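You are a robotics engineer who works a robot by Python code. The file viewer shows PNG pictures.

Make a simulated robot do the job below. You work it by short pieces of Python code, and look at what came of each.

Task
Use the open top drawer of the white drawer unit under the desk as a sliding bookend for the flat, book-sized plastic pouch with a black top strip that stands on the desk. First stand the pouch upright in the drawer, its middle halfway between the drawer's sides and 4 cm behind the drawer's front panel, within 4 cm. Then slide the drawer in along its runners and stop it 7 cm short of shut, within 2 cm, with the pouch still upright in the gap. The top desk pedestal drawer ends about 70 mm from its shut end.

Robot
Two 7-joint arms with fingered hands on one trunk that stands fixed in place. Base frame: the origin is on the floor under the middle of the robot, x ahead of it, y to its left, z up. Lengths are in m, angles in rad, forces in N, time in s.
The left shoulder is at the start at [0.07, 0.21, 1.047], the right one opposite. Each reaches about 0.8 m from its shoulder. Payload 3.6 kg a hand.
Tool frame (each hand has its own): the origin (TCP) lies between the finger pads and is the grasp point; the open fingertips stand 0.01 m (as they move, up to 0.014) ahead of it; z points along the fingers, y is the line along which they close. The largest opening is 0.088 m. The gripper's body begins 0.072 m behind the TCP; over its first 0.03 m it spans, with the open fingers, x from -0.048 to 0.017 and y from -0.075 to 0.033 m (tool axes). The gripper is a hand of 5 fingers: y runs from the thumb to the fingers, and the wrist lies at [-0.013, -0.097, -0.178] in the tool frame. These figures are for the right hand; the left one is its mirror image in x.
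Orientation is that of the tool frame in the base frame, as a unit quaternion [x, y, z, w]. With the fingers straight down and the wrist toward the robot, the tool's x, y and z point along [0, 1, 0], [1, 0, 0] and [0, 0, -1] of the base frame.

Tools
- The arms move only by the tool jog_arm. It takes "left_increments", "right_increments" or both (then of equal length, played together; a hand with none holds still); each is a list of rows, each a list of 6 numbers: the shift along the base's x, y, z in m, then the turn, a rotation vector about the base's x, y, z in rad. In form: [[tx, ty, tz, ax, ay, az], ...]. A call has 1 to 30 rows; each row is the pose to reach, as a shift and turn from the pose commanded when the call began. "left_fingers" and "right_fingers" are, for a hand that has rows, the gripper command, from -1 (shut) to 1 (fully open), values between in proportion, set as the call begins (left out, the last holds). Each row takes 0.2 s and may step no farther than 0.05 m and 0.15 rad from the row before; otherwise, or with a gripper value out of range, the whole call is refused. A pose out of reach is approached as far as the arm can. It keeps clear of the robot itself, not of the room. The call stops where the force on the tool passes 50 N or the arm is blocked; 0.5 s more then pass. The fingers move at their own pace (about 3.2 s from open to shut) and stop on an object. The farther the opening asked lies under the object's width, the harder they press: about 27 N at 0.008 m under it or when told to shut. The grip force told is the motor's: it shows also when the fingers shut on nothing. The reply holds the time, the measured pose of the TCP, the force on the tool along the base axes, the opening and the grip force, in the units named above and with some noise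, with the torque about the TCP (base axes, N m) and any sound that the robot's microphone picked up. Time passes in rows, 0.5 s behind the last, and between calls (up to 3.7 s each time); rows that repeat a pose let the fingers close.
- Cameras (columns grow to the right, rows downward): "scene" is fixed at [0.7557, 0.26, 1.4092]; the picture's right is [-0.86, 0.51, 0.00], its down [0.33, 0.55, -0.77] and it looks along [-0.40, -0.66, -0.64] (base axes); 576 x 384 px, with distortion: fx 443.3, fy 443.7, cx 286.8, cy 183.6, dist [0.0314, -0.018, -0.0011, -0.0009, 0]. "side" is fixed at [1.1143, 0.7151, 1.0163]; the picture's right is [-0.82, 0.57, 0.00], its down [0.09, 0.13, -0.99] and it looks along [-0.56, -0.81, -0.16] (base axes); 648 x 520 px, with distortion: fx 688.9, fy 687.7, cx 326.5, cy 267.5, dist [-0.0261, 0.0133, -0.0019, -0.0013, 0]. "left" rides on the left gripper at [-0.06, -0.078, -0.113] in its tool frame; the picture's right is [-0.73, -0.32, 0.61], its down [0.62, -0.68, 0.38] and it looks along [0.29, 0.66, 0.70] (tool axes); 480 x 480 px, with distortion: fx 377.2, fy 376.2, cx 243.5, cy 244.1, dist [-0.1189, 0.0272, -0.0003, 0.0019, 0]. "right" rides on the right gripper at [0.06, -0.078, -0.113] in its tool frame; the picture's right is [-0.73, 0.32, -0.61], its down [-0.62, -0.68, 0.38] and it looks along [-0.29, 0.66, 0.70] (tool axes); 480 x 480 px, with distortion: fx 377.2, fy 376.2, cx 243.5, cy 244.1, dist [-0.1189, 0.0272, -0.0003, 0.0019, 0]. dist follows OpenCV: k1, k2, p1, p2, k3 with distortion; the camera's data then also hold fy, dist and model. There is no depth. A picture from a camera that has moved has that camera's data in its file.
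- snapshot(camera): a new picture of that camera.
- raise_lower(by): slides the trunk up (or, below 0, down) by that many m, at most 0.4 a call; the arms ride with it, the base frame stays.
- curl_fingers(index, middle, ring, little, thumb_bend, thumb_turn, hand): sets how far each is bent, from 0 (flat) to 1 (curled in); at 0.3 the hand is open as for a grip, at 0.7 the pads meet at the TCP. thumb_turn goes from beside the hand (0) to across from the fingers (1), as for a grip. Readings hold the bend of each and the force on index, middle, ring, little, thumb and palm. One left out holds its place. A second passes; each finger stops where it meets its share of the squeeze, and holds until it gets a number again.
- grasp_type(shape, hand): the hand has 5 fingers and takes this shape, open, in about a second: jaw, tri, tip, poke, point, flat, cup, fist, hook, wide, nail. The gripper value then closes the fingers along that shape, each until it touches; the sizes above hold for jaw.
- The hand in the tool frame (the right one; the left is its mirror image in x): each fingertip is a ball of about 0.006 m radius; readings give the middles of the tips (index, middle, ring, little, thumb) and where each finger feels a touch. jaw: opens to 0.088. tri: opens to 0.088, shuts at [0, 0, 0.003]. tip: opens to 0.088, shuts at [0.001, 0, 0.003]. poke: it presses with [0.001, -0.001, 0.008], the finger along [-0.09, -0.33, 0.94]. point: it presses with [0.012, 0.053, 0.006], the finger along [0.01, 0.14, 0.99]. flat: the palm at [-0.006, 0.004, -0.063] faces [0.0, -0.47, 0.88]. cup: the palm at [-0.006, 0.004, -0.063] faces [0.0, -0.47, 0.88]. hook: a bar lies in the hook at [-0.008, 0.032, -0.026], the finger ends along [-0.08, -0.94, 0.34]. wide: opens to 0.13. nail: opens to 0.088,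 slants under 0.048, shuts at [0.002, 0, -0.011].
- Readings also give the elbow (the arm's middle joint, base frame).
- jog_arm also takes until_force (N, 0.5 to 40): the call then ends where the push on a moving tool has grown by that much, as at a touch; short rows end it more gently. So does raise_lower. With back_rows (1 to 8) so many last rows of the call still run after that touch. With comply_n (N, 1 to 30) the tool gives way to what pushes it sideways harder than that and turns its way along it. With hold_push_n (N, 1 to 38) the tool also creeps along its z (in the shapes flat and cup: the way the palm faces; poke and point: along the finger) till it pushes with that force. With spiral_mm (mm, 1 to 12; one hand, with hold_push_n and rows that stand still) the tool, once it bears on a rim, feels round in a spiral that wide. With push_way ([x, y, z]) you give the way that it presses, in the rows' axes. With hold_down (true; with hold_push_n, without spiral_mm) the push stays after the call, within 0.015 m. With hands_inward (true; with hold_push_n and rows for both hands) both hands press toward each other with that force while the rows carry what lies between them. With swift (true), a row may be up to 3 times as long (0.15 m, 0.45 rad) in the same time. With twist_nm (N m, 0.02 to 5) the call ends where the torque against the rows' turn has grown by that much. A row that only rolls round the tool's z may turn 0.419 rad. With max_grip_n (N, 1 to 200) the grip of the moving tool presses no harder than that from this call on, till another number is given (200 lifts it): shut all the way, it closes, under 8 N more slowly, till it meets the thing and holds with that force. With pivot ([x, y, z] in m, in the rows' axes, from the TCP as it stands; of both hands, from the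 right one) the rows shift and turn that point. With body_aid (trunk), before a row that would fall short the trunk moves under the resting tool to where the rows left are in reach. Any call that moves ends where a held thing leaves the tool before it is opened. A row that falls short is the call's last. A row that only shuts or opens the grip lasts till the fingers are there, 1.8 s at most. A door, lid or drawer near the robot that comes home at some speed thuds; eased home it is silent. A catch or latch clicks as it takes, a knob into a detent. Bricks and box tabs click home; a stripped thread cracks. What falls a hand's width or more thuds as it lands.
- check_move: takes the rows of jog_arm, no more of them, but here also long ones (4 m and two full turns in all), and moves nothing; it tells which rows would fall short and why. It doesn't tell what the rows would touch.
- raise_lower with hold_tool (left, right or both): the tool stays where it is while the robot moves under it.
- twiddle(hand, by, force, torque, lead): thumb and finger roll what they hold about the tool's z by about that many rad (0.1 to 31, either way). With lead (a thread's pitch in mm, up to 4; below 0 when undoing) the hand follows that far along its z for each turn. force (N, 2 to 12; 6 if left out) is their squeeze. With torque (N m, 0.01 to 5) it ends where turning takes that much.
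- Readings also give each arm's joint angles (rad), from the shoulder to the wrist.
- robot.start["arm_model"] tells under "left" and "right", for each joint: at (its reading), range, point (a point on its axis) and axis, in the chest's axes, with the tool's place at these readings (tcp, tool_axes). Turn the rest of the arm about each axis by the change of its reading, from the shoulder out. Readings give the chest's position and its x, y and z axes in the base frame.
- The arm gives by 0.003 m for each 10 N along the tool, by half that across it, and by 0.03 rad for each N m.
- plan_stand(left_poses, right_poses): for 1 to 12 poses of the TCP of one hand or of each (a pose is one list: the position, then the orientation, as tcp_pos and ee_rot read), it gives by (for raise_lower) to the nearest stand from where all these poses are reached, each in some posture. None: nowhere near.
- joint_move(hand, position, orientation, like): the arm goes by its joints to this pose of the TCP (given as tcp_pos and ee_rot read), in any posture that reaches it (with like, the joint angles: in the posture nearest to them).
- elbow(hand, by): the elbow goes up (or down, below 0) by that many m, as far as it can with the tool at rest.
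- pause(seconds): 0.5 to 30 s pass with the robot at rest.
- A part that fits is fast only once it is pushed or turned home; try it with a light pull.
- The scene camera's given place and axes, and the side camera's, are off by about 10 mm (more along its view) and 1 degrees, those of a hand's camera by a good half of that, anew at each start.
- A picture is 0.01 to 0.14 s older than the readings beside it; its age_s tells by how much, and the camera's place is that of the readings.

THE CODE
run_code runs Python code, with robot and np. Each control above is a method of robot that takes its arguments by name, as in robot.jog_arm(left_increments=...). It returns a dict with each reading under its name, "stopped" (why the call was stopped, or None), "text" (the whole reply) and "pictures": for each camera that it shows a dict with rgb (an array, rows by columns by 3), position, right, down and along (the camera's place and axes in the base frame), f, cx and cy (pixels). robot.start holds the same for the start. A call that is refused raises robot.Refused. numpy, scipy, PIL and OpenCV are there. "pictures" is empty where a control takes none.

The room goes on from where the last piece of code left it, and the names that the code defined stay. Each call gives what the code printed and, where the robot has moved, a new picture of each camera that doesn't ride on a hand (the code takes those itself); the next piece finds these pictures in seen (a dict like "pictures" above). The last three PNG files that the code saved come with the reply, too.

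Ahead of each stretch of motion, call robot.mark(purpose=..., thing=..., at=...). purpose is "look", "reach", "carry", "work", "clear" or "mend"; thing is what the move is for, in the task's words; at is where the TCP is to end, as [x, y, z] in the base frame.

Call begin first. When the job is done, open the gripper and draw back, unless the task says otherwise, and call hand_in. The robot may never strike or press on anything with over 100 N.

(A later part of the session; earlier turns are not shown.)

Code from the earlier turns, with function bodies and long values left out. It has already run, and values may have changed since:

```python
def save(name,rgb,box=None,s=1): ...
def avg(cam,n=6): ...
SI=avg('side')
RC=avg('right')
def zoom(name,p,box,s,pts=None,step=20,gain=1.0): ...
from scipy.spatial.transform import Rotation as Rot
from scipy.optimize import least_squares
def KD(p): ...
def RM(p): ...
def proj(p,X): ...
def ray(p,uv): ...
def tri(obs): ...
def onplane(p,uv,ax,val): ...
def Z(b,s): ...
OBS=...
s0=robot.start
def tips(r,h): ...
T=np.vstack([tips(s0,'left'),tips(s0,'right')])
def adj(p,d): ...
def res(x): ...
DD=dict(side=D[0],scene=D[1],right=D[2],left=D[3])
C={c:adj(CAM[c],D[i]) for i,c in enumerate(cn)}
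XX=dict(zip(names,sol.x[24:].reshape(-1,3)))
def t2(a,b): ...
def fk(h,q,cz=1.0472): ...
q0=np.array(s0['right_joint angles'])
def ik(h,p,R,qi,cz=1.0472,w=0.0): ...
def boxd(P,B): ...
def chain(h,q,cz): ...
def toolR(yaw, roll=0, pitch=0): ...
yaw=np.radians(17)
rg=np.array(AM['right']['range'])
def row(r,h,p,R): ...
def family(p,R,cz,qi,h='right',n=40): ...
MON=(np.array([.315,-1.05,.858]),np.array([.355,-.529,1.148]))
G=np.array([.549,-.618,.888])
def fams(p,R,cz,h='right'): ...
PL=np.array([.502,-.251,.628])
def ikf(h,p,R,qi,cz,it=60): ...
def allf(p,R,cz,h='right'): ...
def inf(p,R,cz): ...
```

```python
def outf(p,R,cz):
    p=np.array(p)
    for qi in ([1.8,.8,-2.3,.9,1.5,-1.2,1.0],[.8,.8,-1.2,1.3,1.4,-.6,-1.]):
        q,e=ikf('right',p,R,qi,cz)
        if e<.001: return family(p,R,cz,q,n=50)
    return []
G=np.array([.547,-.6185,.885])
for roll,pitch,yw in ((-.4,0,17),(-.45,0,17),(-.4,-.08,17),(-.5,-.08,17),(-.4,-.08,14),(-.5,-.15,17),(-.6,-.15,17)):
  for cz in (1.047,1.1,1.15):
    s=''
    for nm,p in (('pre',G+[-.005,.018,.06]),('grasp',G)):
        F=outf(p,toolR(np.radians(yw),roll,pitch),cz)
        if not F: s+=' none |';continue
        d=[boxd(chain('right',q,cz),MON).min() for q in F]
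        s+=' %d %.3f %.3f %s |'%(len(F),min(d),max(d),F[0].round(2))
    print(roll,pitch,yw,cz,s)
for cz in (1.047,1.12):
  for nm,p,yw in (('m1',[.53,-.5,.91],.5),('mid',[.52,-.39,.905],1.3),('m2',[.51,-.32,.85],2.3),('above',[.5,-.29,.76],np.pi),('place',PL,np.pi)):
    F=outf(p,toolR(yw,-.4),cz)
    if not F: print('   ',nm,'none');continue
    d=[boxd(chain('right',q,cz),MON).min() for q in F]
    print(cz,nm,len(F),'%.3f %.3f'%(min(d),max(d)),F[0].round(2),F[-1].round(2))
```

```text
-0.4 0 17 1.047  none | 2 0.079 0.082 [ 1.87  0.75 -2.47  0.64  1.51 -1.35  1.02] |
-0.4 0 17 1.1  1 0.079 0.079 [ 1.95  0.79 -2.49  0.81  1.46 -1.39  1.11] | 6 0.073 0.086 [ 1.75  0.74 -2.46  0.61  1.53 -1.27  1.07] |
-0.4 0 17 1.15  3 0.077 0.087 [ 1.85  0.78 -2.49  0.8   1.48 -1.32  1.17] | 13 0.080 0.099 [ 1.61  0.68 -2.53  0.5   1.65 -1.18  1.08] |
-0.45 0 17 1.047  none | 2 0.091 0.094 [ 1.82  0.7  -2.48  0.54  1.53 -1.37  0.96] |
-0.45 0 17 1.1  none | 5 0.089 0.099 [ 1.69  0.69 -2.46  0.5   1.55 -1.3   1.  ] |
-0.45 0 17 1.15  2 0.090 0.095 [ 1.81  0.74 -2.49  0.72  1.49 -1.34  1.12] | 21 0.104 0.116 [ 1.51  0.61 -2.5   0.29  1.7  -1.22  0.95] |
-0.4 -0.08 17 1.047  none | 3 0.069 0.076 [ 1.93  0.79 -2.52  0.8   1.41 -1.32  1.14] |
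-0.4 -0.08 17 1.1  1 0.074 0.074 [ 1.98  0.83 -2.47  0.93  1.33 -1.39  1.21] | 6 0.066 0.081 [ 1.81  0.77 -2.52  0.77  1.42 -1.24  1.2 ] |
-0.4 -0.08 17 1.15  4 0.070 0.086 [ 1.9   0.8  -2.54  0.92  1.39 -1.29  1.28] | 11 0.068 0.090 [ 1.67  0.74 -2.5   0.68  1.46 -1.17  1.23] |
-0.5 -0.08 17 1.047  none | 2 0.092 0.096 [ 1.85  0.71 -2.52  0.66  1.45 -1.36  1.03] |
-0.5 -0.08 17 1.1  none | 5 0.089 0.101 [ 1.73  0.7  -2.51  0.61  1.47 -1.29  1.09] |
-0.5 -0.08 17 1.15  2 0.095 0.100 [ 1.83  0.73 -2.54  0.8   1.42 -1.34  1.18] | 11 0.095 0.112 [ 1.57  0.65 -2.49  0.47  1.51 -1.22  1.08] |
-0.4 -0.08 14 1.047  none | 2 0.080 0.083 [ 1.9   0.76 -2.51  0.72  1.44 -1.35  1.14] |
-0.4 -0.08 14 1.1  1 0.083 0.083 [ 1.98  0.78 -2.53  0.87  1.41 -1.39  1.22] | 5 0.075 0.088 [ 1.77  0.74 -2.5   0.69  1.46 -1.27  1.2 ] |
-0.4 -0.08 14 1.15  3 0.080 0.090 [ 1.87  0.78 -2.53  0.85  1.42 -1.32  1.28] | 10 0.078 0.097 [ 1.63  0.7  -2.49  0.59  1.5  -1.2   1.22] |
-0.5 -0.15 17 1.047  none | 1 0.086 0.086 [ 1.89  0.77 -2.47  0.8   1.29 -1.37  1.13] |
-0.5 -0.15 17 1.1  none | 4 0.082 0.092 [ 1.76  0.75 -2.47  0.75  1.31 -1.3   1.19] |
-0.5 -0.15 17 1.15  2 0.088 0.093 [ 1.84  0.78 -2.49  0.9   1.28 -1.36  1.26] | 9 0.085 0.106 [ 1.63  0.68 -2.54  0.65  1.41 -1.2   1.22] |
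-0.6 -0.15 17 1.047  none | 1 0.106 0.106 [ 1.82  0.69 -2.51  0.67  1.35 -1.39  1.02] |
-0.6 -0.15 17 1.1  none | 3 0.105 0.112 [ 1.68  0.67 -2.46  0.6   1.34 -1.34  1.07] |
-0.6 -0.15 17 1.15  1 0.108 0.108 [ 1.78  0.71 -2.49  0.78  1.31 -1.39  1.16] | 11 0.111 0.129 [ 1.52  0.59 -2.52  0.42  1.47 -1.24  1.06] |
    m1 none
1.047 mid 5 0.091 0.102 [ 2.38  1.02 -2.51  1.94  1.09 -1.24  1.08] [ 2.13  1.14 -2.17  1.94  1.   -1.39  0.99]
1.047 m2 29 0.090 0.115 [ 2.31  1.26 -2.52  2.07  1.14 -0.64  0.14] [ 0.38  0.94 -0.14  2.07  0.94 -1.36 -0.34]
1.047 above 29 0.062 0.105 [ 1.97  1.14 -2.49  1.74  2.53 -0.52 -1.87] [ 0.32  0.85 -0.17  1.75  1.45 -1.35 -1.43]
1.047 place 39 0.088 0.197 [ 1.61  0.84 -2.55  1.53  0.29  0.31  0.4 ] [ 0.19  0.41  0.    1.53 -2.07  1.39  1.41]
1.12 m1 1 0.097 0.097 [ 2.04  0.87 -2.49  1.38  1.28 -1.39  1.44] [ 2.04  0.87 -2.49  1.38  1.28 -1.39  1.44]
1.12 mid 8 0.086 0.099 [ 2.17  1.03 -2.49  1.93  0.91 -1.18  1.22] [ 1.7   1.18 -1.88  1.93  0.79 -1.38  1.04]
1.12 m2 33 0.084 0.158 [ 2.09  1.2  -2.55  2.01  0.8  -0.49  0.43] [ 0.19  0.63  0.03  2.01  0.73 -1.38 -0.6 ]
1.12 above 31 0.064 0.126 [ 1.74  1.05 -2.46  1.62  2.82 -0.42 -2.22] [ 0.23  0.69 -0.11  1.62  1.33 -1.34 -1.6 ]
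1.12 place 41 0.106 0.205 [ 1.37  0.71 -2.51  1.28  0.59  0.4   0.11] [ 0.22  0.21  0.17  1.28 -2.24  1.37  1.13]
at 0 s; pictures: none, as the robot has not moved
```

```python
CZ=1.16;ROLL=-.4
RG=toolR(np.radians(16.5),ROLL)
PRE=G+np.array([-.002,.008,.075])
HB=np.array([[x,y,z] for x in (-.048,.02) for y,z in ((-.057,.009),(.062,.009),(.062,-.04),(.033,-.1),(-.075,-.1),(-.11,-.14),(-.04,-.17))]+[[.08,-.09,-.113]])
def rep(q,cz):
    P,R,pts,_=fk('right',q,cz);ch=chain('right',q,cz);H=P+HB@R.T
    lc=chain('left',np.array(s0['left_joint angles']),cz);lc=np.vstack([lc,T[:5]+[0,0,cz-1.0472]])
    return 'tcp %s elbow %s arm-mon %.3f elbow-mon %.3f hand-mon %.3f left %.3f'%(P.round(3),pts[3].round(3),boxd(ch,MON).min(),boxd(pts[3],MON),boxd(H,MON).min(),np.linalg.norm(np.vstack([ch,H])[:,None]-lc,axis=2).min())
Fp=outf(PRE,RG,CZ);Fg=outf(G,RG,CZ)
for q in Fp: print('pre',q.round(2),rep(q,CZ))
for q in Fg: print('g',q.round(2),rep(q,CZ))
qp=Fp[len(Fp)//2]
for s in np.linspace(0,1,13): print(round(s,2),rep(q0+(qp-q0)*s,CZ))
print(robot.plan_stand(right_poses=[np.r_[p,Rot.from_matrix(R).as_quat()].tolist() for p,R in ((PRE,RG),(G,RG),(PL,toolR(np.pi,ROLL)))])['text'])
```

```text
pre [ 1.81  0.76 -2.48  0.69  1.5  -1.31  1.11] tcp [ 0.545 -0.61   0.96 ] elbow [ 0.303 -0.408  1.195] arm-mon 0.092 elbow-mon 0.131 hand-mon 0.128 left 0.379
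pre [ 1.79  0.78 -2.39  0.69  1.43 -1.34  1.11] tcp [ 0.545 -0.61   0.96 ] elbow [ 0.301 -0.411  1.19 ] arm-mon 0.087 elbow-mon 0.126 hand-mon 0.128 left 0.383
pre [ 1.77  0.79 -2.3   0.69  1.36 -1.36  1.11] tcp [ 0.545 -0.61   0.96 ] elbow [ 0.299 -0.413  1.186] arm-mon 0.082 elbow-mon 0.123 hand-mon 0.128 left 0.386
pre [ 1.74  0.81 -2.21  0.69  1.29 -1.39  1.1 ] tcp [ 0.545 -0.61   0.96 ] elbow [ 0.298 -0.416  1.181] arm-mon 0.078 elbow-mon 0.119 hand-mon 0.128 left 0.389
g [ 1.56  0.66 -2.52  0.43  1.67 -1.17  1.06] tcp [ 0.547 -0.618  0.885] elbow [ 0.323 -0.384  1.134] arm-mon 0.104 elbow-mon 0.145 hand-mon 0.130 left 0.353
g [ 1.55  0.67 -2.43  0.43  1.59 -1.19  1.06] tcp [ 0.547 -0.618  0.885] elbow [ 0.321 -0.386  1.132] arm-mon 0.101 elbow-mon 0.143 hand-mon 0.130 left 0.355
g [ 1.53  0.68 -2.34  0.43  1.52 -1.21  1.06] tcp [ 0.547 -0.618  0.885] elbow [ 0.32  -0.387  1.13 ] arm-mon 0.099 elbow-mon 0.142 hand-mon 0.130 left 0.358
g [ 1.52  0.69 -2.25  0.43  1.44 -1.22  1.06] tcp [ 0.547 -0.618  0.885] elbow [ 0.319 -0.389  1.128] arm-mon 0.096 elbow-mon 0.140 hand-mon 0.130 left 0.360
g [ 1.5   0.7  -2.17  0.43  1.36 -1.24  1.06] tcp [ 0.547 -0.618  0.885] elbow [ 0.317 -0.39   1.126] arm-mon 0.094 elbow-mon 0.139 hand-mon 0.130 left 0.362
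g [ 1.48  0.71 -2.08  0.43  1.29 -1.26  1.05] tcp [ 0.547 -0.618  0.885] elbow [ 0.316 -0.391  1.123] arm-mon 0.092 elbow-mon 0.138 hand-mon 0.130 left 0.363
g [ 1.46  0.72 -1.99  0.43  1.21 -1.28  1.05] tcp [ 0.547 -0.618  0.885] elbow [ 0.315 -0.392  1.121] arm-mon 0.091 elbow-mon 0.137 hand-mon 0.130 left 0.365
g [ 1.44  0.73 -1.9   0.43  1.14 -1.29  1.04] tcp [ 0.547 -0.618  0.885] elbow [ 0.314 -0.393  1.119] arm-mon 0.089 elbow-mon 0.136 hand-mon 0.130 left 0.367
g [ 1.42  0.73 -1.81  0.43  1.06 -1.31  1.03] tcp [ 0.547 -0.618  0.885] elbow [ 0.313 -0.393  1.116] arm-mon 0.088 elbow-mon 0.136 hand-mon 0.130 left 0.368
g [ 1.4   0.73 -1.72  0.43  0.99 -1.32  1.02] tcp [ 0.547 -0.618  0.885] elbow [ 0.313 -0.394  1.113] arm-mon 0.088 elbow-mon 0.135 hand-mon 0.130 left 0.369
g [ 1.38  0.74 -1.63  0.43  0.92 -1.33  1.01] tcp [ 0.547 -0.618  0.885] elbow [ 0.312 -0.394  1.111] arm-mon 0.087 elbow-mon 0.135 hand-mon 0.130 left 0.370
g [ 1.35  0.74 -1.53  0.43  0.84 -1.35  1.  ] tcp [ 0.547 -0.618  0.885] elbow [ 0.311 -0.394  1.108] arm-mon 0.087 elbow-mon 0.135 hand-mon 0.130 left 0.371
g [ 1.33  0.73 -1.44  0.43  0.77 -1.36  0.99] tcp [ 0.547 -0.618  0.885] elbow [ 0.311 -0.394  1.105] arm-mon 0.087 elbow-mon 0.135 hand-mon 0.130 left 0.371
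g [ 1.31  0.73 -1.35  0.43  0.7  -1.37  0.98] tcp [ 0.547 -0.618  0.885] elbow [ 0.31  -0.393  1.103] arm-mon 0.087 elbow-mon 0.136 hand-mon 0.130 left 0.372
g [ 1.29  0.73 -1.26  0.43  0.62 -1.38  0.96] tcp [ 0.547 -0.618  0.885] elbow [ 0.31  -0.393  1.1  ] arm-mon 0.087 elbow-mon 0.136 hand-mon 0.130 left 0.372
g [ 1.27  0.72 -1.17  0.43  0.55 -1.39  0.95] tcp [ 0.547 -0.618  0.885] elbow [ 0.31  -0.392  1.097] arm-mon 0.088 elbow-mon 0.137 hand-mon 0.130 left 0.372
0.0 tcp [ 0.363 -0.434  1.146] elbow [-0.024 -0.472  1.291] arm-mon 0.117 elbow-mon 0.372 hand-mon 0.048 left 0.335
0.08 tcp [ 0.377 -0.467  1.117] elbow [-0.01  -0.49   1.259] arm-mon 0.069 elbow-mon 0.346 hand-mon 0.024 left 0.374
0.17 tcp [ 0.391 -0.493  1.08 ] elbow [ 0.009 -0.504  1.229] arm-mon 0.031 elbow-mon 0.317 hand-mon 0.008 left 0.384
0.25 tcp [ 0.406 -0.509  1.036] elbow [ 0.033 -0.513  1.202] arm-mon 0.011 elbow-mon 0.287 hand-mon 0.000 left 0.390
0.33 tcp [ 0.42  -0.518  0.991] elbow [ 0.061 -0.517  1.179] arm-mon 0.008 elbow-mon 0.256 hand-mon 0.000 left 0.394
0.42 tcp [ 0.434 -0.521  0.948] elbow [ 0.092 -0.517  1.16 ] arm-mon 0.000 elbow-mon 0.223 hand-mon 0.000 left 0.397
0.5 tcp [ 0.447 -0.523  0.91 ] elbow [ 0.125 -0.512  1.148] arm-mon 0.000 elbow-mon 0.190 hand-mon 0.014 left 0.400
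0.58 tcp [ 0.46  -0.525  0.881] elbow [ 0.159 -0.504  1.141] arm-mon 0.000 elbow-mon 0.158 hand-mon 0.033 left 0.405
0.67 tcp [ 0.473 -0.532  0.863] elbow [ 0.192 -0.492  1.14 ] arm-mon 0.000 elbow-mon 0.129 hand-mon 0.047 left 0.412
0.75 tcp [ 0.487 -0.545  0.86 ] elbow [ 0.223 -0.476  1.144] arm-mon 0.010 elbow-mon 0.106 hand-mon 0.063 left 0.419
0.83 tcp [ 0.504 -0.564  0.873] elbow [ 0.252 -0.458  1.153] arm-mon 0.028 elbow-mon 0.095 hand-mon 0.083 left 0.421
0.92 tcp [ 0.524 -0.587  0.906] elbow [ 0.278 -0.437  1.168] arm-mon 0.050 elbow-mon 0.101 hand-mon 0.105 left 0.412
1.0 tcp [ 0.545 -0.61   0.96 ] elbow [ 0.299 -0.413  1.186] arm-mon 0.082 elbow-mon 0.123 hand-mon 0.128 left 0.386
by: None
at 0 s; pictures: scene, side
```

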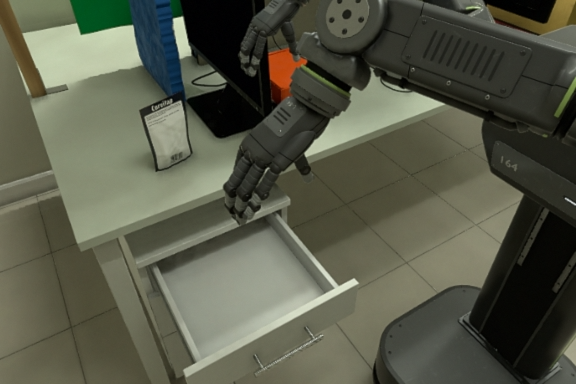

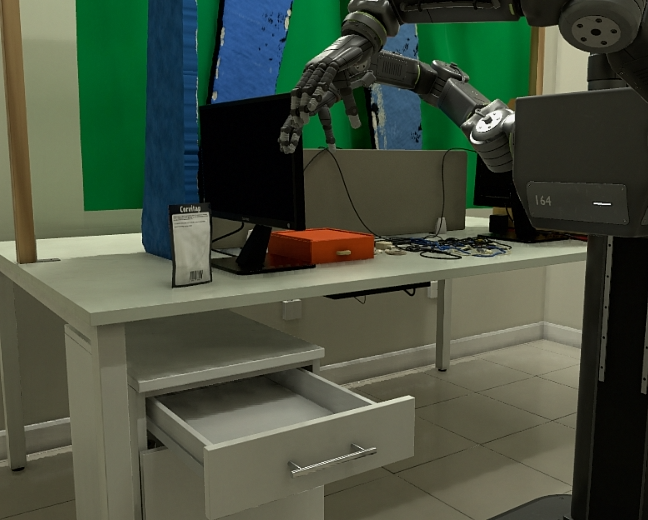

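```python
from scipy.spatial.transform import Slerp
from scipy.interpolate import PchipInterpolator, CubicSpline
def pose(p,R): return np.r_[p,Rot.from_matrix(R).as_quat()].tolist()
for nm,p,R in (('pre',PRE,RG),('g',G,RG),('g.3',G,toolR(yaw,-.3)),('g.2',G,toolR(yaw,-.2)),('pl',PL,toolR(np.pi,ROLL))):
    print(nm,robot.plan_stand(right_poses=[pose(p,R)])['text'])
def path(W,ds=.035,da=.11,ease=True):
    # W rows: x,y,z,yaw,roll,pitch
    W=np.array(W,float);d=np.maximum(np.linalg.norm(np.diff(W[:,:3],axis=0),axis=1)/ds,np.linalg.norm(np.diff(W[:,3:],axis=0),axis=1)/da)
    s=np.r_[0,np.cumsum(d)];f=PchipInterpolator(s,W);n=int(np.ceil(s[-1]))+(2 if ease else 0)
    v=np.ones(n)
    if ease and n>4: v[0]=v[-1]=.33;v[1]=v[-2]=.7
    return f(np.cumsum(v)/v.sum()*s[-1])
def rows(r,Wp,off=(0,0,0),h='right'): return [row(r,h,w[:3]+np.array(off),toolR(*w[3:])) for w in Wp]
UP=CZ-1.0472;YG=np.radians(16.5)
st=np.array(s0['right_tcp_pos'])+[0,0,UP]
Wp=path([[*st,np.pi/2,0,0],[.47,-.44,1.02,1.25,-.2,0],[.535,-.53,.968,.7,-.37,0],[*PRE,YG,ROLL,0],[*G,YG,ROLL,0]])
print(len(Wp));print(robot.check_move(right_increments=rows(s0,Wp,(0,0,-UP)))['text'])
for W in ([.46,-.42,1.0,1.4,-.2],[.48,-.40,1.0,1.4,-.2],[.48,-.42,.98,1.3,-.3],[.46,-.44,.98,1.1,-.4],[.5,-.38,.98,1.57,-.2],[.44,-.42,1.02,1.57,-.3],[.48,-.42,1.0,1.57,-.4],[.44,-.45,.98,1.1,-.5]):
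    F=outf(W[:3],toolR(*W[3:]),CZ)
    print(W,len(F))
    for q in F[::max(1,len(F)//3)]:
        qs=[q0+(q-q0)*s for s in np.linspace(0,1,13)]
        Ps=[fk('right',a,CZ) for a in qs]
        print('   ',q.round(2),'arm %.3f hand %.3f len %.3f zmin %.3f'%(min(boxd(chain('right',a,CZ),MON).min() for a in qs),min(boxd(P+HB@R.T,MON).min() for P,R,_,_ in Ps),np.linalg.norm(np.diff([a[0] for a in Ps],axis=0),axis=1).sum(),min(a[0][2] for a in Ps)))
```

```text
pre by: None
g by: None
g.3 by: None
g.2 by: 0.0
pl by: 0.0
18
every row is in reach
right fingertips at the last pose, as now bent (base frame): [[0.565, -0.662, 0.77], [0.552, -0.667, 0.774], [0.541, -0.67, 0.782], [0.535, -0.67, 0.802], [0.532, -0.569, 0.772]]
[0.46, -0.42, 1.0, 1.4, -0.2] 28
    [ 2.54  1.52 -2.51  2.12  1.03 -1.23  0.78] arm 0.056 hand 0.033 len 0.238 zmin 0.990
    [ 1.79  1.54 -1.74  2.12  1.02 -1.27  0.76] arm 0.066 hand 0.032 len 0.210 zmin 0.999
    [ 1.03  1.53 -0.97  2.12  1.01 -1.29  0.75] arm 0.085 hand 0.036 len 0.188 zmin 1.000
    [ 0.32  1.43 -0.19  2.12  0.96 -1.39  0.68] arm 0.095 hand 0.048 len 0.176 zmin 1.000
[0.48, -0.4, 1.0, 1.4, -0.2] 20
    [ 2.48  1.37 -2.51  2.08  1.06 -1.16  0.9 ] arm 0.064 hand 0.035 len 0.258 zmin 0.986
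    [ 2.01  1.43 -1.98  2.08  1.02 -1.25  0.84] arm 0.066 hand 0.033 len 0.233 zmin 0.994
    [ 1.52  1.44 -1.46  2.08  1.   -1.31  0.8 ] arm 0.074 hand 0.035 len 0.220 zmin 1.000
    [ 1.03  1.42 -0.93  2.08  0.97 -1.37  0.76] arm 0.089 hand 0.039 len 0.206 zmin 1.000
[0.48, -0.42, 0.98, 1.3, -0.3] 12
    [ 2.37  1.32 -2.49  2.06  0.95 -1.23  1.01] arm 0.061 hand 0.034 len 0.276 zmin 0.964
    [ 2.06  1.38 -2.14  2.06  0.91 -1.31  0.95] arm 0.060 hand 0.030 len 0.255 zmin 0.971
    [ 1.75  1.41 -1.78  2.06  0.89 -1.35  0.91] arm 0.063 hand 0.032 len 0.244 zmin 0.977
[0.46, -0.44, 0.98, 1.1, -0.4] 0
[0.5, -0.38, 0.98, 1.57, -0.2] 24
    [ 2.38  1.3  -2.51  2.03  1.07 -0.98  0.81] arm 0.064 hand 0.031 len 0.279 zmin 0.971
    [ 1.77  1.39 -1.8   2.03  1.02 -1.13  0.71] arm 0.068 hand 0.031 len 0.255 zmin 0.980
    [ 1.13  1.38 -1.1   2.03  0.98 -1.23  0.64] arm 0.085 hand 0.036 len 0.241 zmin 0.980
[0.44, -0.42, 1.02, 1.57, -0.3] 40
    [ 2.65  1.64 -2.5   2.2   1.03 -1.33  0.52] arm 0.057 hand 0.032 len 0.221 zmin 1.007
    [ 1.53  1.61 -1.42  2.2   1.05 -1.27  0.56] arm 0.078 hand 0.031 len 0.176 zmin 1.020
    [ 0.41  1.7  -0.36  2.2   1.08 -1.17  0.62] arm 0.111 hand 0.046 len 0.149 zmin 1.020
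    [-0.15  2.53 -0.35  2.2   1.02 -0.36  1.24] arm 0.092 hand 0.022 len 0.180 zmin 1.020
[0.48, -0.42, 1.0, 1.57, -0.4] 22
    [ 2.45  1.4  -2.5   2.1   0.94 -1.18  0.68] arm 0.061 hand 0.029 len 0.260 zmin 0.983
    [ 1.89  1.46 -1.88  2.1   0.91 -1.26  0.62] arm 0.065 hand 0.026 len 0.233 zmin 0.994
    [ 1.32  1.46 -1.27  2.1   0.89 -1.31  0.58] arm 0.077 hand 0.025 len 0.216 zmin 1.000
    [ 0.76  1.4  -0.66  2.1   0.85 -1.38  0.51] arm 0.094 hand 0.031 len 0.197 zmin 1.000
[0.44, -0.45, 0.98, 1.1, -0.5] 0
at 0 s; pictures: scene, side
```

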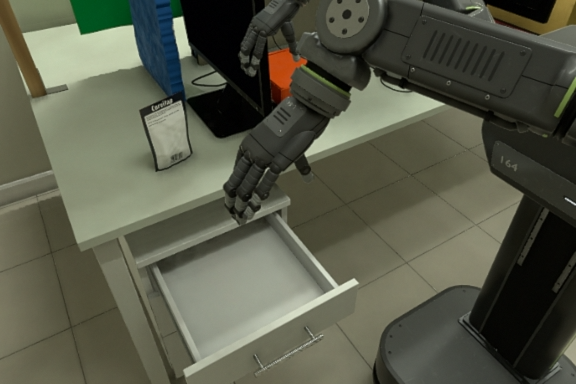

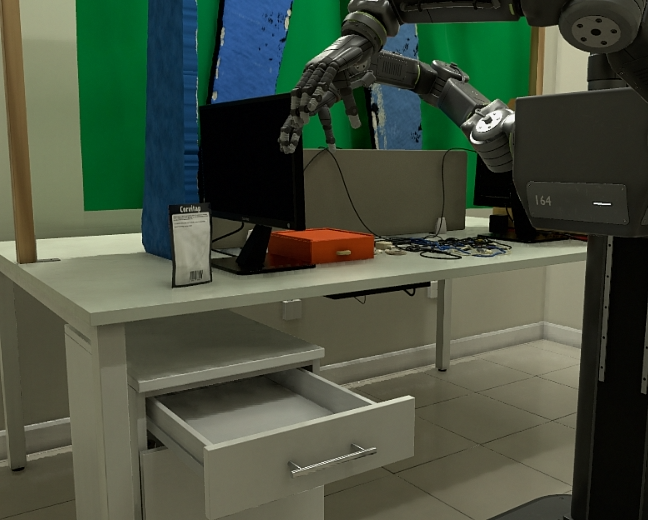

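```python
def worst(w,cz,seeds=([1.9,1.0,-2.3,1.2,1.3,-1.2,1.0],[-.5,2.4,-.1,1.5,1.7,-.8,1.1],[.8,1.5,-.7,2.1,1,-1.2,.6])):
    p=np.array(w[:3]);R=toolR(*w[3:]);o=[]
    for qi in seeds:
        q,e=ikf('right',p,R,qi,cz)
        if e<.001 and not any(np.abs(np.array(F)-q).max(1).min()<.2 for F in o):
            F=family(p,R,cz,q,n=50)
            if F:o.append(F)
    s=''
    for F in o:
        d=[boxd(chain('right',q,cz),MON).min() for q in F]
        s+=' | n%d %.3f..%.3f q1 %.1f..%.1f q2 %.1f..%.1f'%(len(F),min(d),max(d),F[0][0],F[-1][0],F[0][1],F[-1][1])
    return 'hand %.3f'%boxd(p+HB@R.T,MON).min()+s
ROLL=-.38;RG=toolR(YG,ROLL)
Wp=path([[*st,np.pi/2,0,0],[.475,-.425,1.06,1.3,-.18,0],[.54,-.49,.985,.8,-.33,0],[*PRE,YG,ROLL,0],[*G,YG,ROLL,0]])
for w in Wp: print(w.round(3),worst(w,CZ))
print(robot.check_move(right_increments=rows(s0,Wp,(0,0,-UP)))['text'])
```

```text
[ 0.375 -0.434  1.136  1.554 -0.016  0.   ] hand 0.048 | n17 0.114..0.114 q1 1.4..0.4 q2 1.8..2.5
[ 0.397 -0.43   1.121  1.515 -0.05   0.   ] hand 0.054 | n19 0.119..0.119 q1 1.4..0.3 q2 1.7..2.5
[ 0.427 -0.426  1.1    1.452 -0.096  0.   ] hand 0.062 | n19 0.128..0.128 q1 1.2..0.1 q2 1.6..2.5
[ 0.453 -0.425  1.08   1.383 -0.138  0.   ] hand 0.074 | n2 0.122..0.123 q1 2.8..2.7 q2 1.5..1.5 | n17 0.123..0.139 q1 -0.0..-0.3 q2 2.5..1.6
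[ 0.474 -0.425  1.061  1.306 -0.177  0.   ] hand 0.088 | n6 0.111..0.120 q1 2.7..2.3 q2 1.4..1.4 | n19 0.112..0.151 q1 -0.2..-0.8 q2 2.5..1.7
[ 0.492 -0.429  1.043  1.22  -0.214  0.   ] hand 0.100 | n6 0.104..0.120 q1 2.6..2.2 q2 1.3..1.4 | n17 0.103..0.163 q1 -0.3..-1.0 q2 2.5..1.8
[ 0.509 -0.439  1.026  1.121 -0.25   0.   ] hand 0.108 | n5 0.096..0.114 q1 2.4..2.1 q2 1.2..1.3 | n16 0.095..0.173 q1 -0.4..-1.0 q2 2.5..1.9
[ 0.524 -0.455  1.009  1.014 -0.283  0.   ] hand 0.114 | n5 0.089..0.113 q1 2.3..2.1 q2 1.1..1.2 | n14 0.091..0.180 q1 -0.6..-1.0 q2 2.5..1.9
[ 0.535 -0.472  0.995  0.904 -0.31   0.   ] hand 0.118 | n5 0.085..0.112 q1 2.3..2.0 q2 1.0..1.1 | n13 0.087..0.176 q1 -0.7..-1.1 q2 2.5..2.0
[ 0.54  -0.49   0.985  0.798 -0.33   0.   ] hand 0.119 | n4 0.090..0.112 q1 2.2..2.0 q2 1.0..1.1 | n12 0.088..0.171 q1 -0.7..-1.1 q2 2.5..2.1
[ 0.542 -0.514  0.979  0.675 -0.346  0.   ] hand 0.117 | n3 0.093..0.106 q1 2.1..2.1 q2 0.9..1.0 | n11 0.089..0.163 q1 -0.8..-1.1 q2 2.5..2.1
[ 0.543 -0.545  0.975  0.535 -0.36   0.   ] hand 0.118 | n3 0.087..0.100 q1 2.1..2.0 q2 0.9..1.0 | n10 0.089..0.154 q1 -0.9..-1.1 q2 2.5..2.2
[ 0.544 -0.576  0.972  0.405 -0.371  0.   ] hand 0.122 | n3 0.082..0.094 q1 2.0..1.9 q2 0.9..0.9 | n7 0.102..0.143 q1 -1.0..-1.1 q2 2.5..2.3
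[ 0.544 -0.6    0.967  0.314 -0.378  0.   ] hand 0.126 | n3 0.080..0.091 q1 1.9..1.8 q2 0.8..0.8
[ 0.545 -0.612  0.957  0.288 -0.38   0.   ] hand 0.128 | n4 0.075..0.088 q1 1.8..1.7 q2 0.8..0.8
[ 0.546 -0.616  0.928  0.288 -0.38   0.   ] hand 0.129 | n7 0.069..0.086 q1 1.7..1.6 q2 0.7..0.8
[ 0.547 -0.618  0.899  0.288 -0.38   0.   ] hand 0.130 | n11 0.074..0.091 q1 1.6..1.4 q2 0.7..0.8
[ 0.547 -0.618  0.885  0.288 -0.38   0.   ] hand 0.130 | n15 0.079..0.099 q1 1.6..1.3 q2 0.7..0.8
right hand would fall short: row 15, 16, 17, 18 (row 15: joint 1, 2 at its end (1 is at the shoulder); short by 0.007 m and 0.017 rad; another posture of the arm reaches the last pose; with body_aid the robot looks for a place from which the rows are in reach)
right fingertips at the last pose, as now bent (base frame): [[0.565, -0.662, 0.77], [0.552, -0.667, 0.774], [0.541, -0.671, 0.782], [0.534, -0.67, 0.802], [0.532, -0.569, 0.772]]
at 0 s; pictures: scene, side
```

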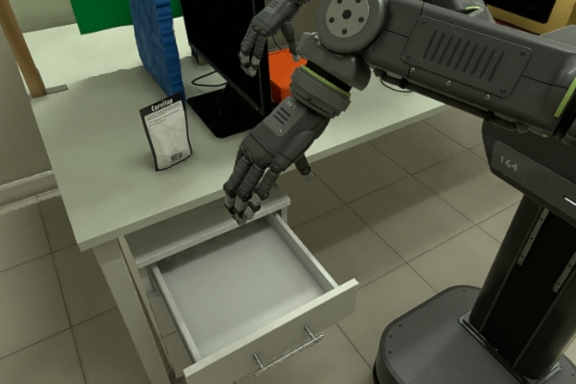

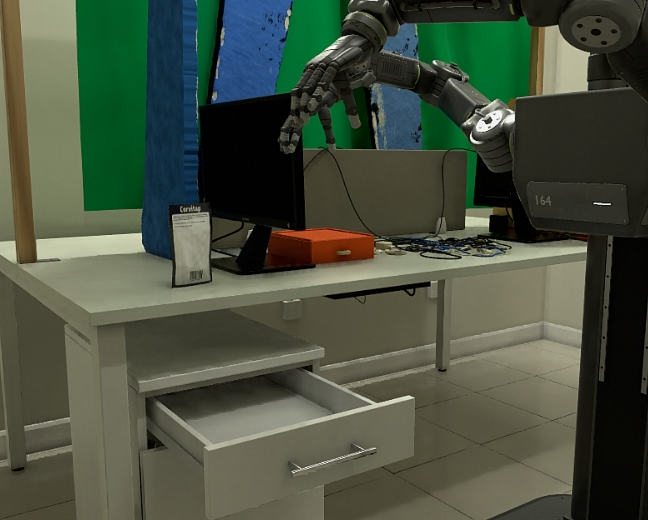

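```python
def show(r,h='right'):
    print('t',r['t'],'stopped',r['stopped'],'chest',r['chest position'])
    for k in ('tcp_pos','ee_rot','contact_force','wrist_torque','gripper_width','finger_force','finger forces','joint angles','elbow'): print(' ',k,r.get(h+'_'+k))
    for l in r['text'].split('\n'):
        if not l.startswith(('left_','right_','chest','trunk','t:')): print('  >',l)
robot.mark(purpose='reach',thing='plastic pouch with a black top strip',at=G.tolist())
r=robot.raise_lower(by=0.115,hold_tool='right');show(r)
CZ=r['chest position'][2]
st=np.array(r['right_tcp_pos'])
Wp=path([[*st,np.pi/2,0,0],[.48,-.415,.99,1.32,-.18,0],[.54,-.49,.968,.8,-.33,0],[*PRE,YG,ROLL,0]])
for w in Wp: print(w.round(3),worst(w,CZ))
print(robot.check_move(right_increments=rows(r,np.vstack([Wp,[*G,YG,ROLL,0]])))['text'])
```

```text
t 2.5 stopped None chest [0.0017, -0.0023, 1.1615]
  tcp_pos [0.3654, -0.4359, 1.031]
  ee_rot [0.707, 0.707, 0.0, -0.002]
  contact_force [0.2, -0.5, 0.9]
  wrist_torque [0.03, 0.0, -0.02]
  gripper_width 0.0878
  finger_force 0.0
  finger forces [0.1, 0.0, 0.0, 0.0, 0.1, 0.1]
  joint angles [0.737, 2.143, -0.867, 2.25, 1.665, -0.66, 0.342]
  elbow [-0.0172, -0.4792, 1.2829]
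[ 0.378 -0.432  1.027  1.553 -0.018  0.   ] hand 0.050 | n36 0.089..0.089 q1 2.4..0.1 q2 1.9..2.5
[ 0.404 -0.425  1.017  1.512 -0.056  0.   ] hand 0.059 | n32 0.103..0.103 q1 2.5..-0.0 q2 1.9..2.5
[ 0.437 -0.418  1.005  1.448 -0.106  0.   ] hand 0.072 | n39 0.101..0.122 q1 2.6..-0.2 q2 1.7..2.5
[ 0.465 -0.415  0.996  1.377 -0.151  0.   ] hand 0.088 | n27 0.093..0.097 q1 2.5..0.4 q2 1.5..1.4 | n23 0.095..0.142 q1 -0.3..-1.1 q2 2.5..1.6
[ 0.484 -0.415  0.988  1.3   -0.189  0.   ] hand 0.102 | n19 0.086..0.097 q1 2.4..1.0 q2 1.4..1.4 | n19 0.090..0.160 q1 -0.4..-1.1 q2 2.5..1.7
[ 0.5   -0.422  0.983  1.212 -0.224  0.   ] hand 0.111 | n13 0.079..0.098 q1 2.4..1.4 q2 1.2..1.4 | n16 0.086..0.170 q1 -0.5..-1.1 q2 2.5..1.8
[ 0.515 -0.434  0.978  1.114 -0.257  0.   ] hand 0.116 | n9 0.073..0.100 q1 2.3..1.7 q2 1.2..1.3 | n15 0.081..0.173 q1 -0.6..-1.1 q2 2.5..1.9
[ 0.527 -0.452  0.974  1.01  -0.287  0.   ] hand 0.118 | n7 0.072..0.103 q1 2.2..1.9 q2 1.1..1.2 | n13 0.083..0.173 q1 -0.7..-1.1 q2 2.5..2.0
[ 0.536 -0.471  0.971  0.905 -0.311  0.   ] hand 0.119 | n6 0.075..0.105 q1 2.2..1.9 q2 1.0..1.1 | n12 0.085..0.170 q1 -0.7..-1.1 q2 2.5..2.0
[ 0.54  -0.49   0.968  0.802 -0.33   0.   ] hand 0.119 | n5 0.079..0.106 q1 2.2..2.0 q2 1.0..1.1 | n11 0.088..0.166 q1 -0.8..-1.1 q2 2.5..2.1
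[ 0.542 -0.509  0.966  0.701 -0.344  0.   ] hand 0.118 | n4 0.083..0.103 q1 2.1..2.0 q2 0.9..1.0 | n10 0.092..0.161 q1 -0.8..-1.1 q2 2.5..2.1
[ 0.543 -0.531  0.964  0.6   -0.357  0.   ] hand 0.118 | n4 0.080..0.099 q1 2.1..1.9 q2 0.9..1.0 | n9 0.094..0.155 q1 -0.9..-1.1 q2 2.5..2.2
[ 0.544 -0.555  0.962  0.498 -0.369  0.   ] hand 0.120 | n4 0.076..0.095 q1 2.0..1.9 q2 0.9..1.0 | n8 0.096..0.147 q1 -1.0..-1.1 q2 2.5..2.3
[ 0.545 -0.582  0.961  0.395 -0.376  0.   ] hand 0.124 | n4 0.073..0.091 q1 1.9..1.8 q2 0.8..0.9 | n5 0.111..0.137 q1 -1.1..-1.1 q2 2.5..2.4
[ 0.545 -0.601  0.96   0.322 -0.379  0.   ] hand 0.126 | n4 0.074..0.089 q1 1.9..1.8 q2 0.8..0.9
[ 0.545 -0.61   0.96   0.288 -0.38   0.   ] hand 0.128 | n4 0.075..0.089 q1 1.8..1.7 q2 0.8..0.8
every row is in reach
right fingertips at the last pose, as now bent (base frame): [[0.563, -0.663, 0.882], [0.551, -0.668, 0.887], [0.54, -0.671, 0.895], [0.533, -0.671, 0.914], [0.531, -0.569, 0.885]]
at 3 s; pictures: scene, side
```

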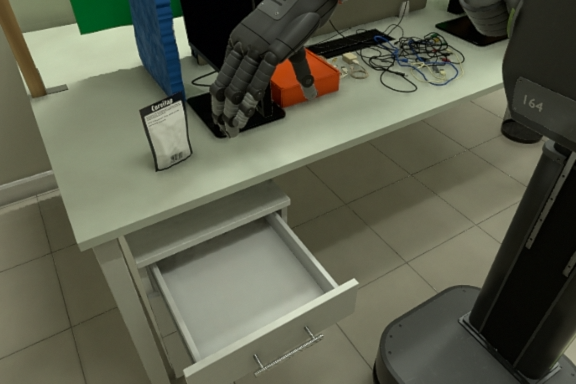

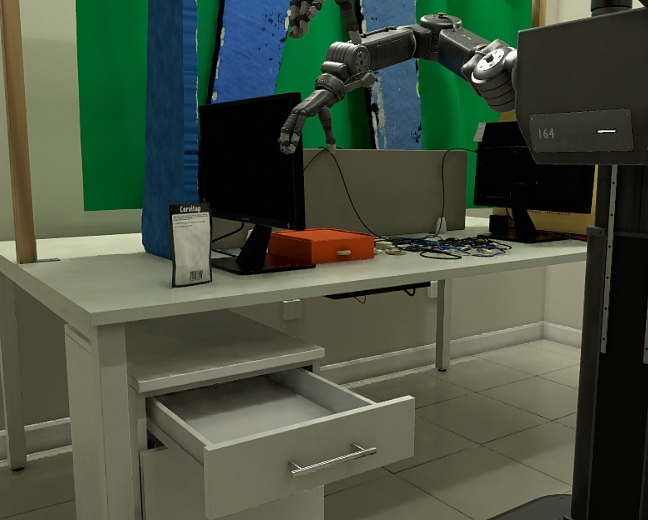

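```python
Wp=path([[*st,np.pi/2,0,0],[.485,-.405,.99,1.32,-.19,0],[.543,-.485,.968,.8,-.34,0],[*PRE,YG,ROLL,0]])
c=robot.check_move(right_increments=rows(r,np.vstack([Wp,[*G,YG,ROLL,0]])))['text'];print(c)
def snap(cam,n=4):
    return adj(avg(cam,n),DD[cam])
if c.startswith('every row'):
    robot.mark(purpose='reach',thing='plastic pouch with a black top strip',at=G.tolist())
    r=robot.jog_arm(right_increments=rows(r,Wp),right_fingers=.4);show(r)
    print(rep(np.array(r['right_joint angles']),r['chest position'][2]))
    H1=snap('right');S1=snap('side')
    PP=np.array([XX[k] for k in ('pTL','pTR','pBL','pBR','wTL','wTR','bar')])
    zoom('a.png',H1,(0,0,480,480),2.2,pts=proj(H1,np.vstack([PP,tips(r,'right')])),gain=1.3)
    zoom('b.png',S1,(120,0,520,300),3,pts=proj(S1,tips(r,'right')),gain=1.3)
```

```text
every row is in reach
right fingertips at the last pose, as now bent (base frame): [[0.563, -0.663, 0.882], [0.551, -0.668, 0.887], [0.54, -0.671, 0.895], [0.533, -0.671, 0.914], [0.531, -0.569, 0.885]]
t 6.4 stopped None chest [0.0052, -0.002, 1.1622]
  tcp_pos [0.5448, -0.6106, 0.9594]
  ee_rot [0.971, 0.141, -0.191, 0.027]
  contact_force [0.1, -1.1, 0.7]
  wrist_torque [0.01, -0.01, -0.02]
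  gripper_width 0.0642
  finger_force 0.1
  finger forces [0.0, 0.0, 0.0, 0.0, 0.0, 0.0]
  joint angles [1.747, 0.852, -2.169, 0.764, 1.243, -1.403, 1.136]
  elbow [0.2918, -0.4245, 1.1841]
  > right joints allow a turn about the tool's z of: [0.175, -1.222]
tcp [ 0.542 -0.609  0.962] elbow [ 0.289 -0.425  1.185] arm-mon 0.071 elbow-mon 0.114 hand-mon 0.125 left 0.394
at 6 s; pictures: scene, side, a.png, b.png
```

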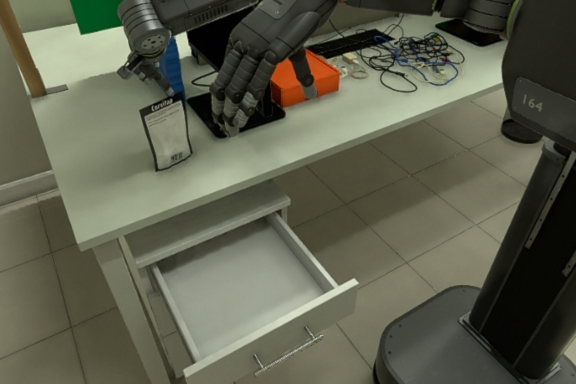

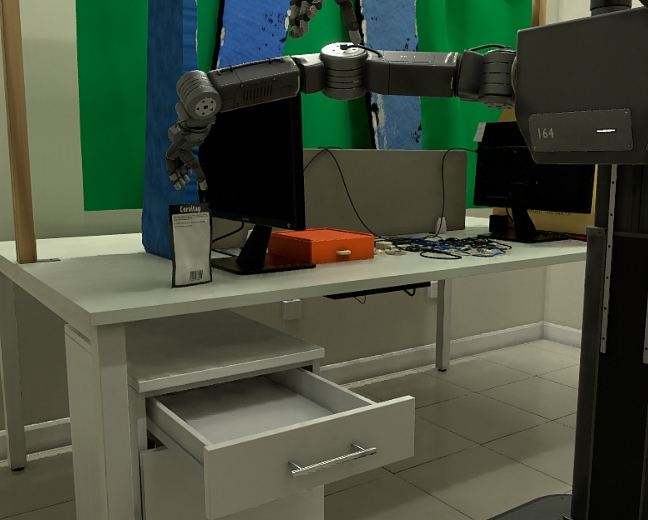

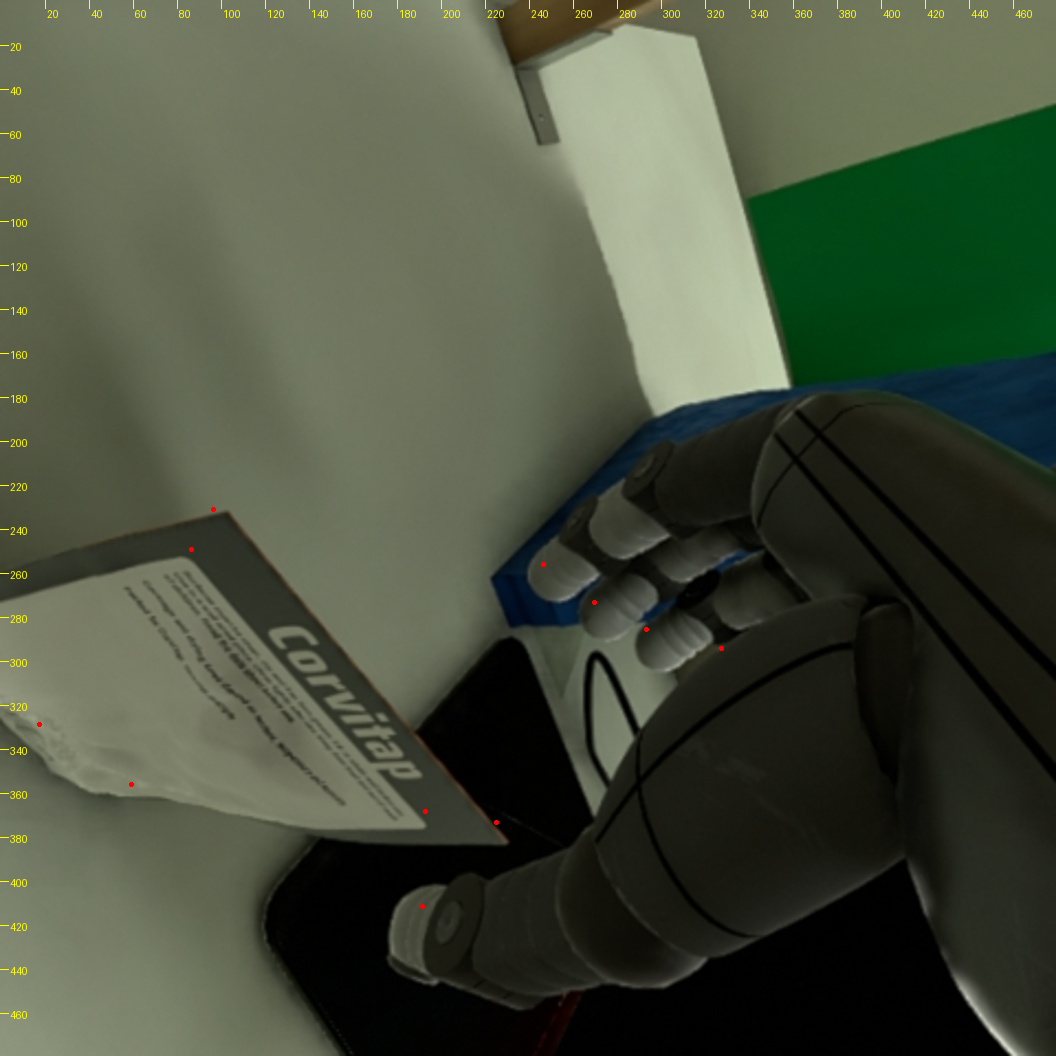

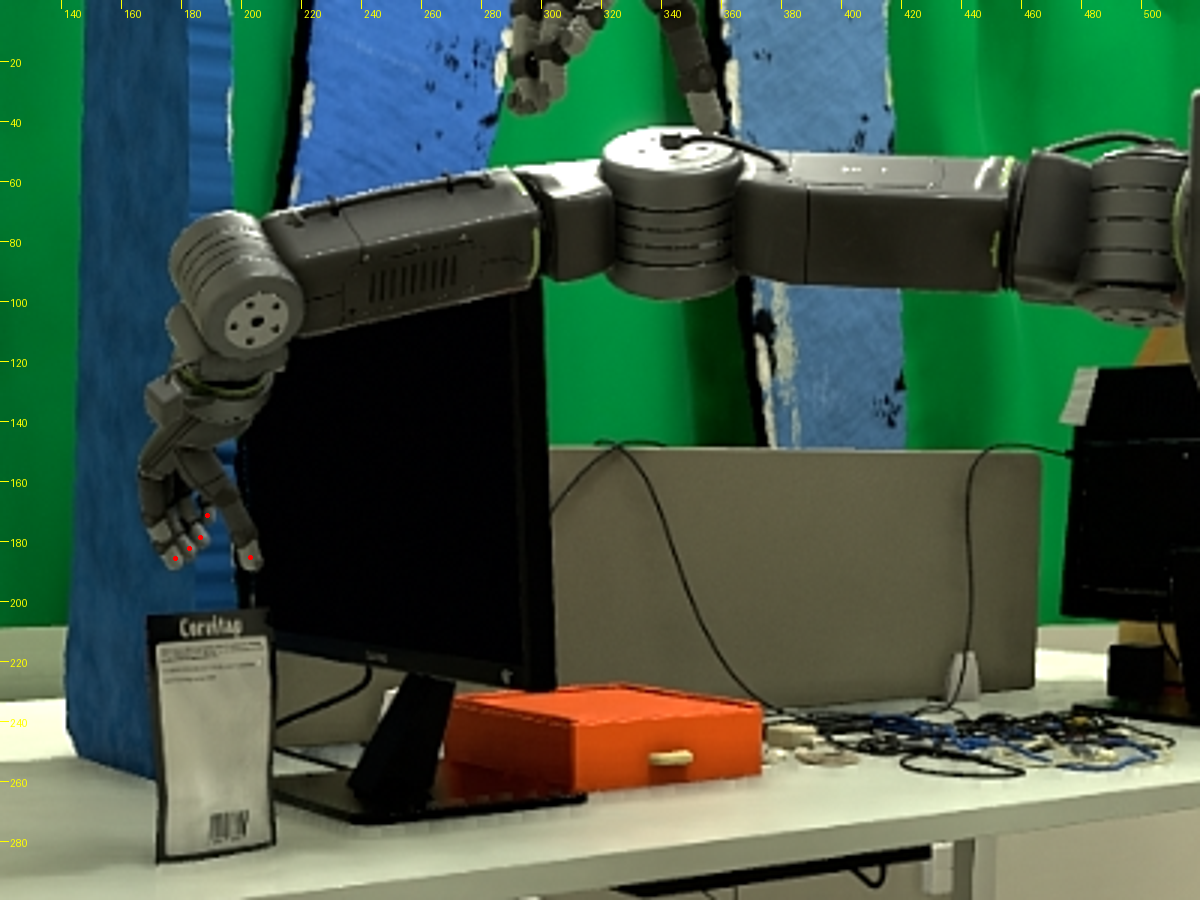

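```python
hz=Z((0,0),2.2)
H1raw=avg('right',2)
Tp=tips(r,'right')
ob={'pTL':hz(229,511),'pTR':hz(509,843),'wTL':hz(188,556),'wTR':hz(427,827)}
def res2(x):
    c=adj(H1raw,x[:6]);c0=adj(RC,x[:6]);X=x[6:].reshape(-1,3);o=list(x[:3]/.005)+list(x[3:6]/.008)
    for P,uv in zip(Tp[:3],[hz(553,575),hz(603,615),hz(661,647)]): o+=list((proj(c,P)[0]-uv)/2)
    for P,k in zip(X,ob):
        o+=list((proj(c,P)[0]-ob[k])/1)
        for cc in ('si','sc'): o+=list((proj(C[cc],P)[0]-OBS[k][cc])/.7)
    for k in ('deskT','fPo','fPi','pBR','bar'): o+=list((proj(c0,XX[k])[0]-OBS[k]['rc'])/1.5)
    return o
s2=least_squares(res2,np.r_[np.zeros(6),np.array([XX[k] for k in ob]).ravel()]);print(s2.x[:6],s2.cost);Xn=s2.x[6:].reshape(-1,3);print(Xn)
DD['right']=s2.x[:6]
mid=Xn[:2].mean(0);e=Xn[0]-Xn[1];e2=Xn[2]-Xn[3];yw=np.arctan2(e[1],e[0]);print(mid,np.degrees(yw),np.degrees(np.arctan2(e2[1],e2[0])))
ROLL=-.41
G=np.array([mid[0]+.002*np.cos(yw),mid[1]+.002*np.sin(yw),.883])
Wp=path([[*r['right_tcp_pos'],YG,-.38,0],[G[0],G[1]+.001,.925,yw,ROLL,0],[*G,yw,ROLL,0]],ds=.018)
c=robot.check_move(right_increments=rows(r,Wp))['text'];print(G,c)
if c.startswith('every row') and np.linalg.norm(G-[.547,-.6185,.883])<.008 and abs(yw-YG)<.06:
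    YG=yw
    robot.mark(purpose='reach',thing='plastic pouch with a black top strip',at=G.tolist())
    r=robot.jog_arm(right_increments=rows(r,Wp),right_fingers=.1);show(r)
    print(rep(np.array(r['right_joint angles']),r['chest position'][2]))
    H2=snap('right');S2=snap('side')
    zoom('a.png',H2,(0,0,480,480),2.2,pts=proj(H2,np.vstack([Xn,tips(r,'right')])),gain=1.3)
    zoom('b.png',S2,(120,60,400,300),4,pts=proj(S2,tips(r,'right')),gain=1.3)
```

```text
[-0.0005 -0.0058 -0.0002  0.003  -0.0032  0.0016] 7.136352272387454
[[ 0.5968 -0.6066  0.9179]
 [ 0.4903 -0.6351  0.9194]
 [ 0.5893 -0.6075  0.8984]
 [ 0.4974 -0.6307  0.8996]]
[ 0.5435 -0.6209  0.9186] 14.984703421956574 14.154288944473226
[ 0.5454 -0.6203  0.883 ] every row is in reach
right fingertips at the last pose, as now bent (base frame): [[0.557, -0.654, 0.879], [0.545, -0.657, 0.885], [0.534, -0.661, 0.894], [0.528, -0.663, 0.909], [0.534, -0.583, 0.882]]
t 8.4 stopped None chest [0.0053, -0.0019, 1.1622]
  tcp_pos [0.5474, -0.6207, 0.885]
  ee_rot [0.971, 0.129, -0.198, 0.026]
  contact_force [-0.6, -0.3, 0.0]
  wrist_torque [0.01, 0.0, 0.0]
  gripper_width 0.048
  finger_force 0.0
  finger forces [0.0, 0.1, 0.0, 0.0, 0.1, 0.1]
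  joint angles [1.484, 0.716, -2.091, 0.436, 1.299, -1.271, 1.073]
  elbow [0.3164, -0.3945, 1.1272]
  > right joints allow a turn about the tool's z of: [0.0, -1.047]
tcp [ 0.544 -0.619  0.887] elbow [ 0.316 -0.392  1.126] arm-mon 0.091 elbow-mon 0.137 hand-mon 0.128 left 0.364
at 8 s; pictures: scene, side, a.png, b.png
```

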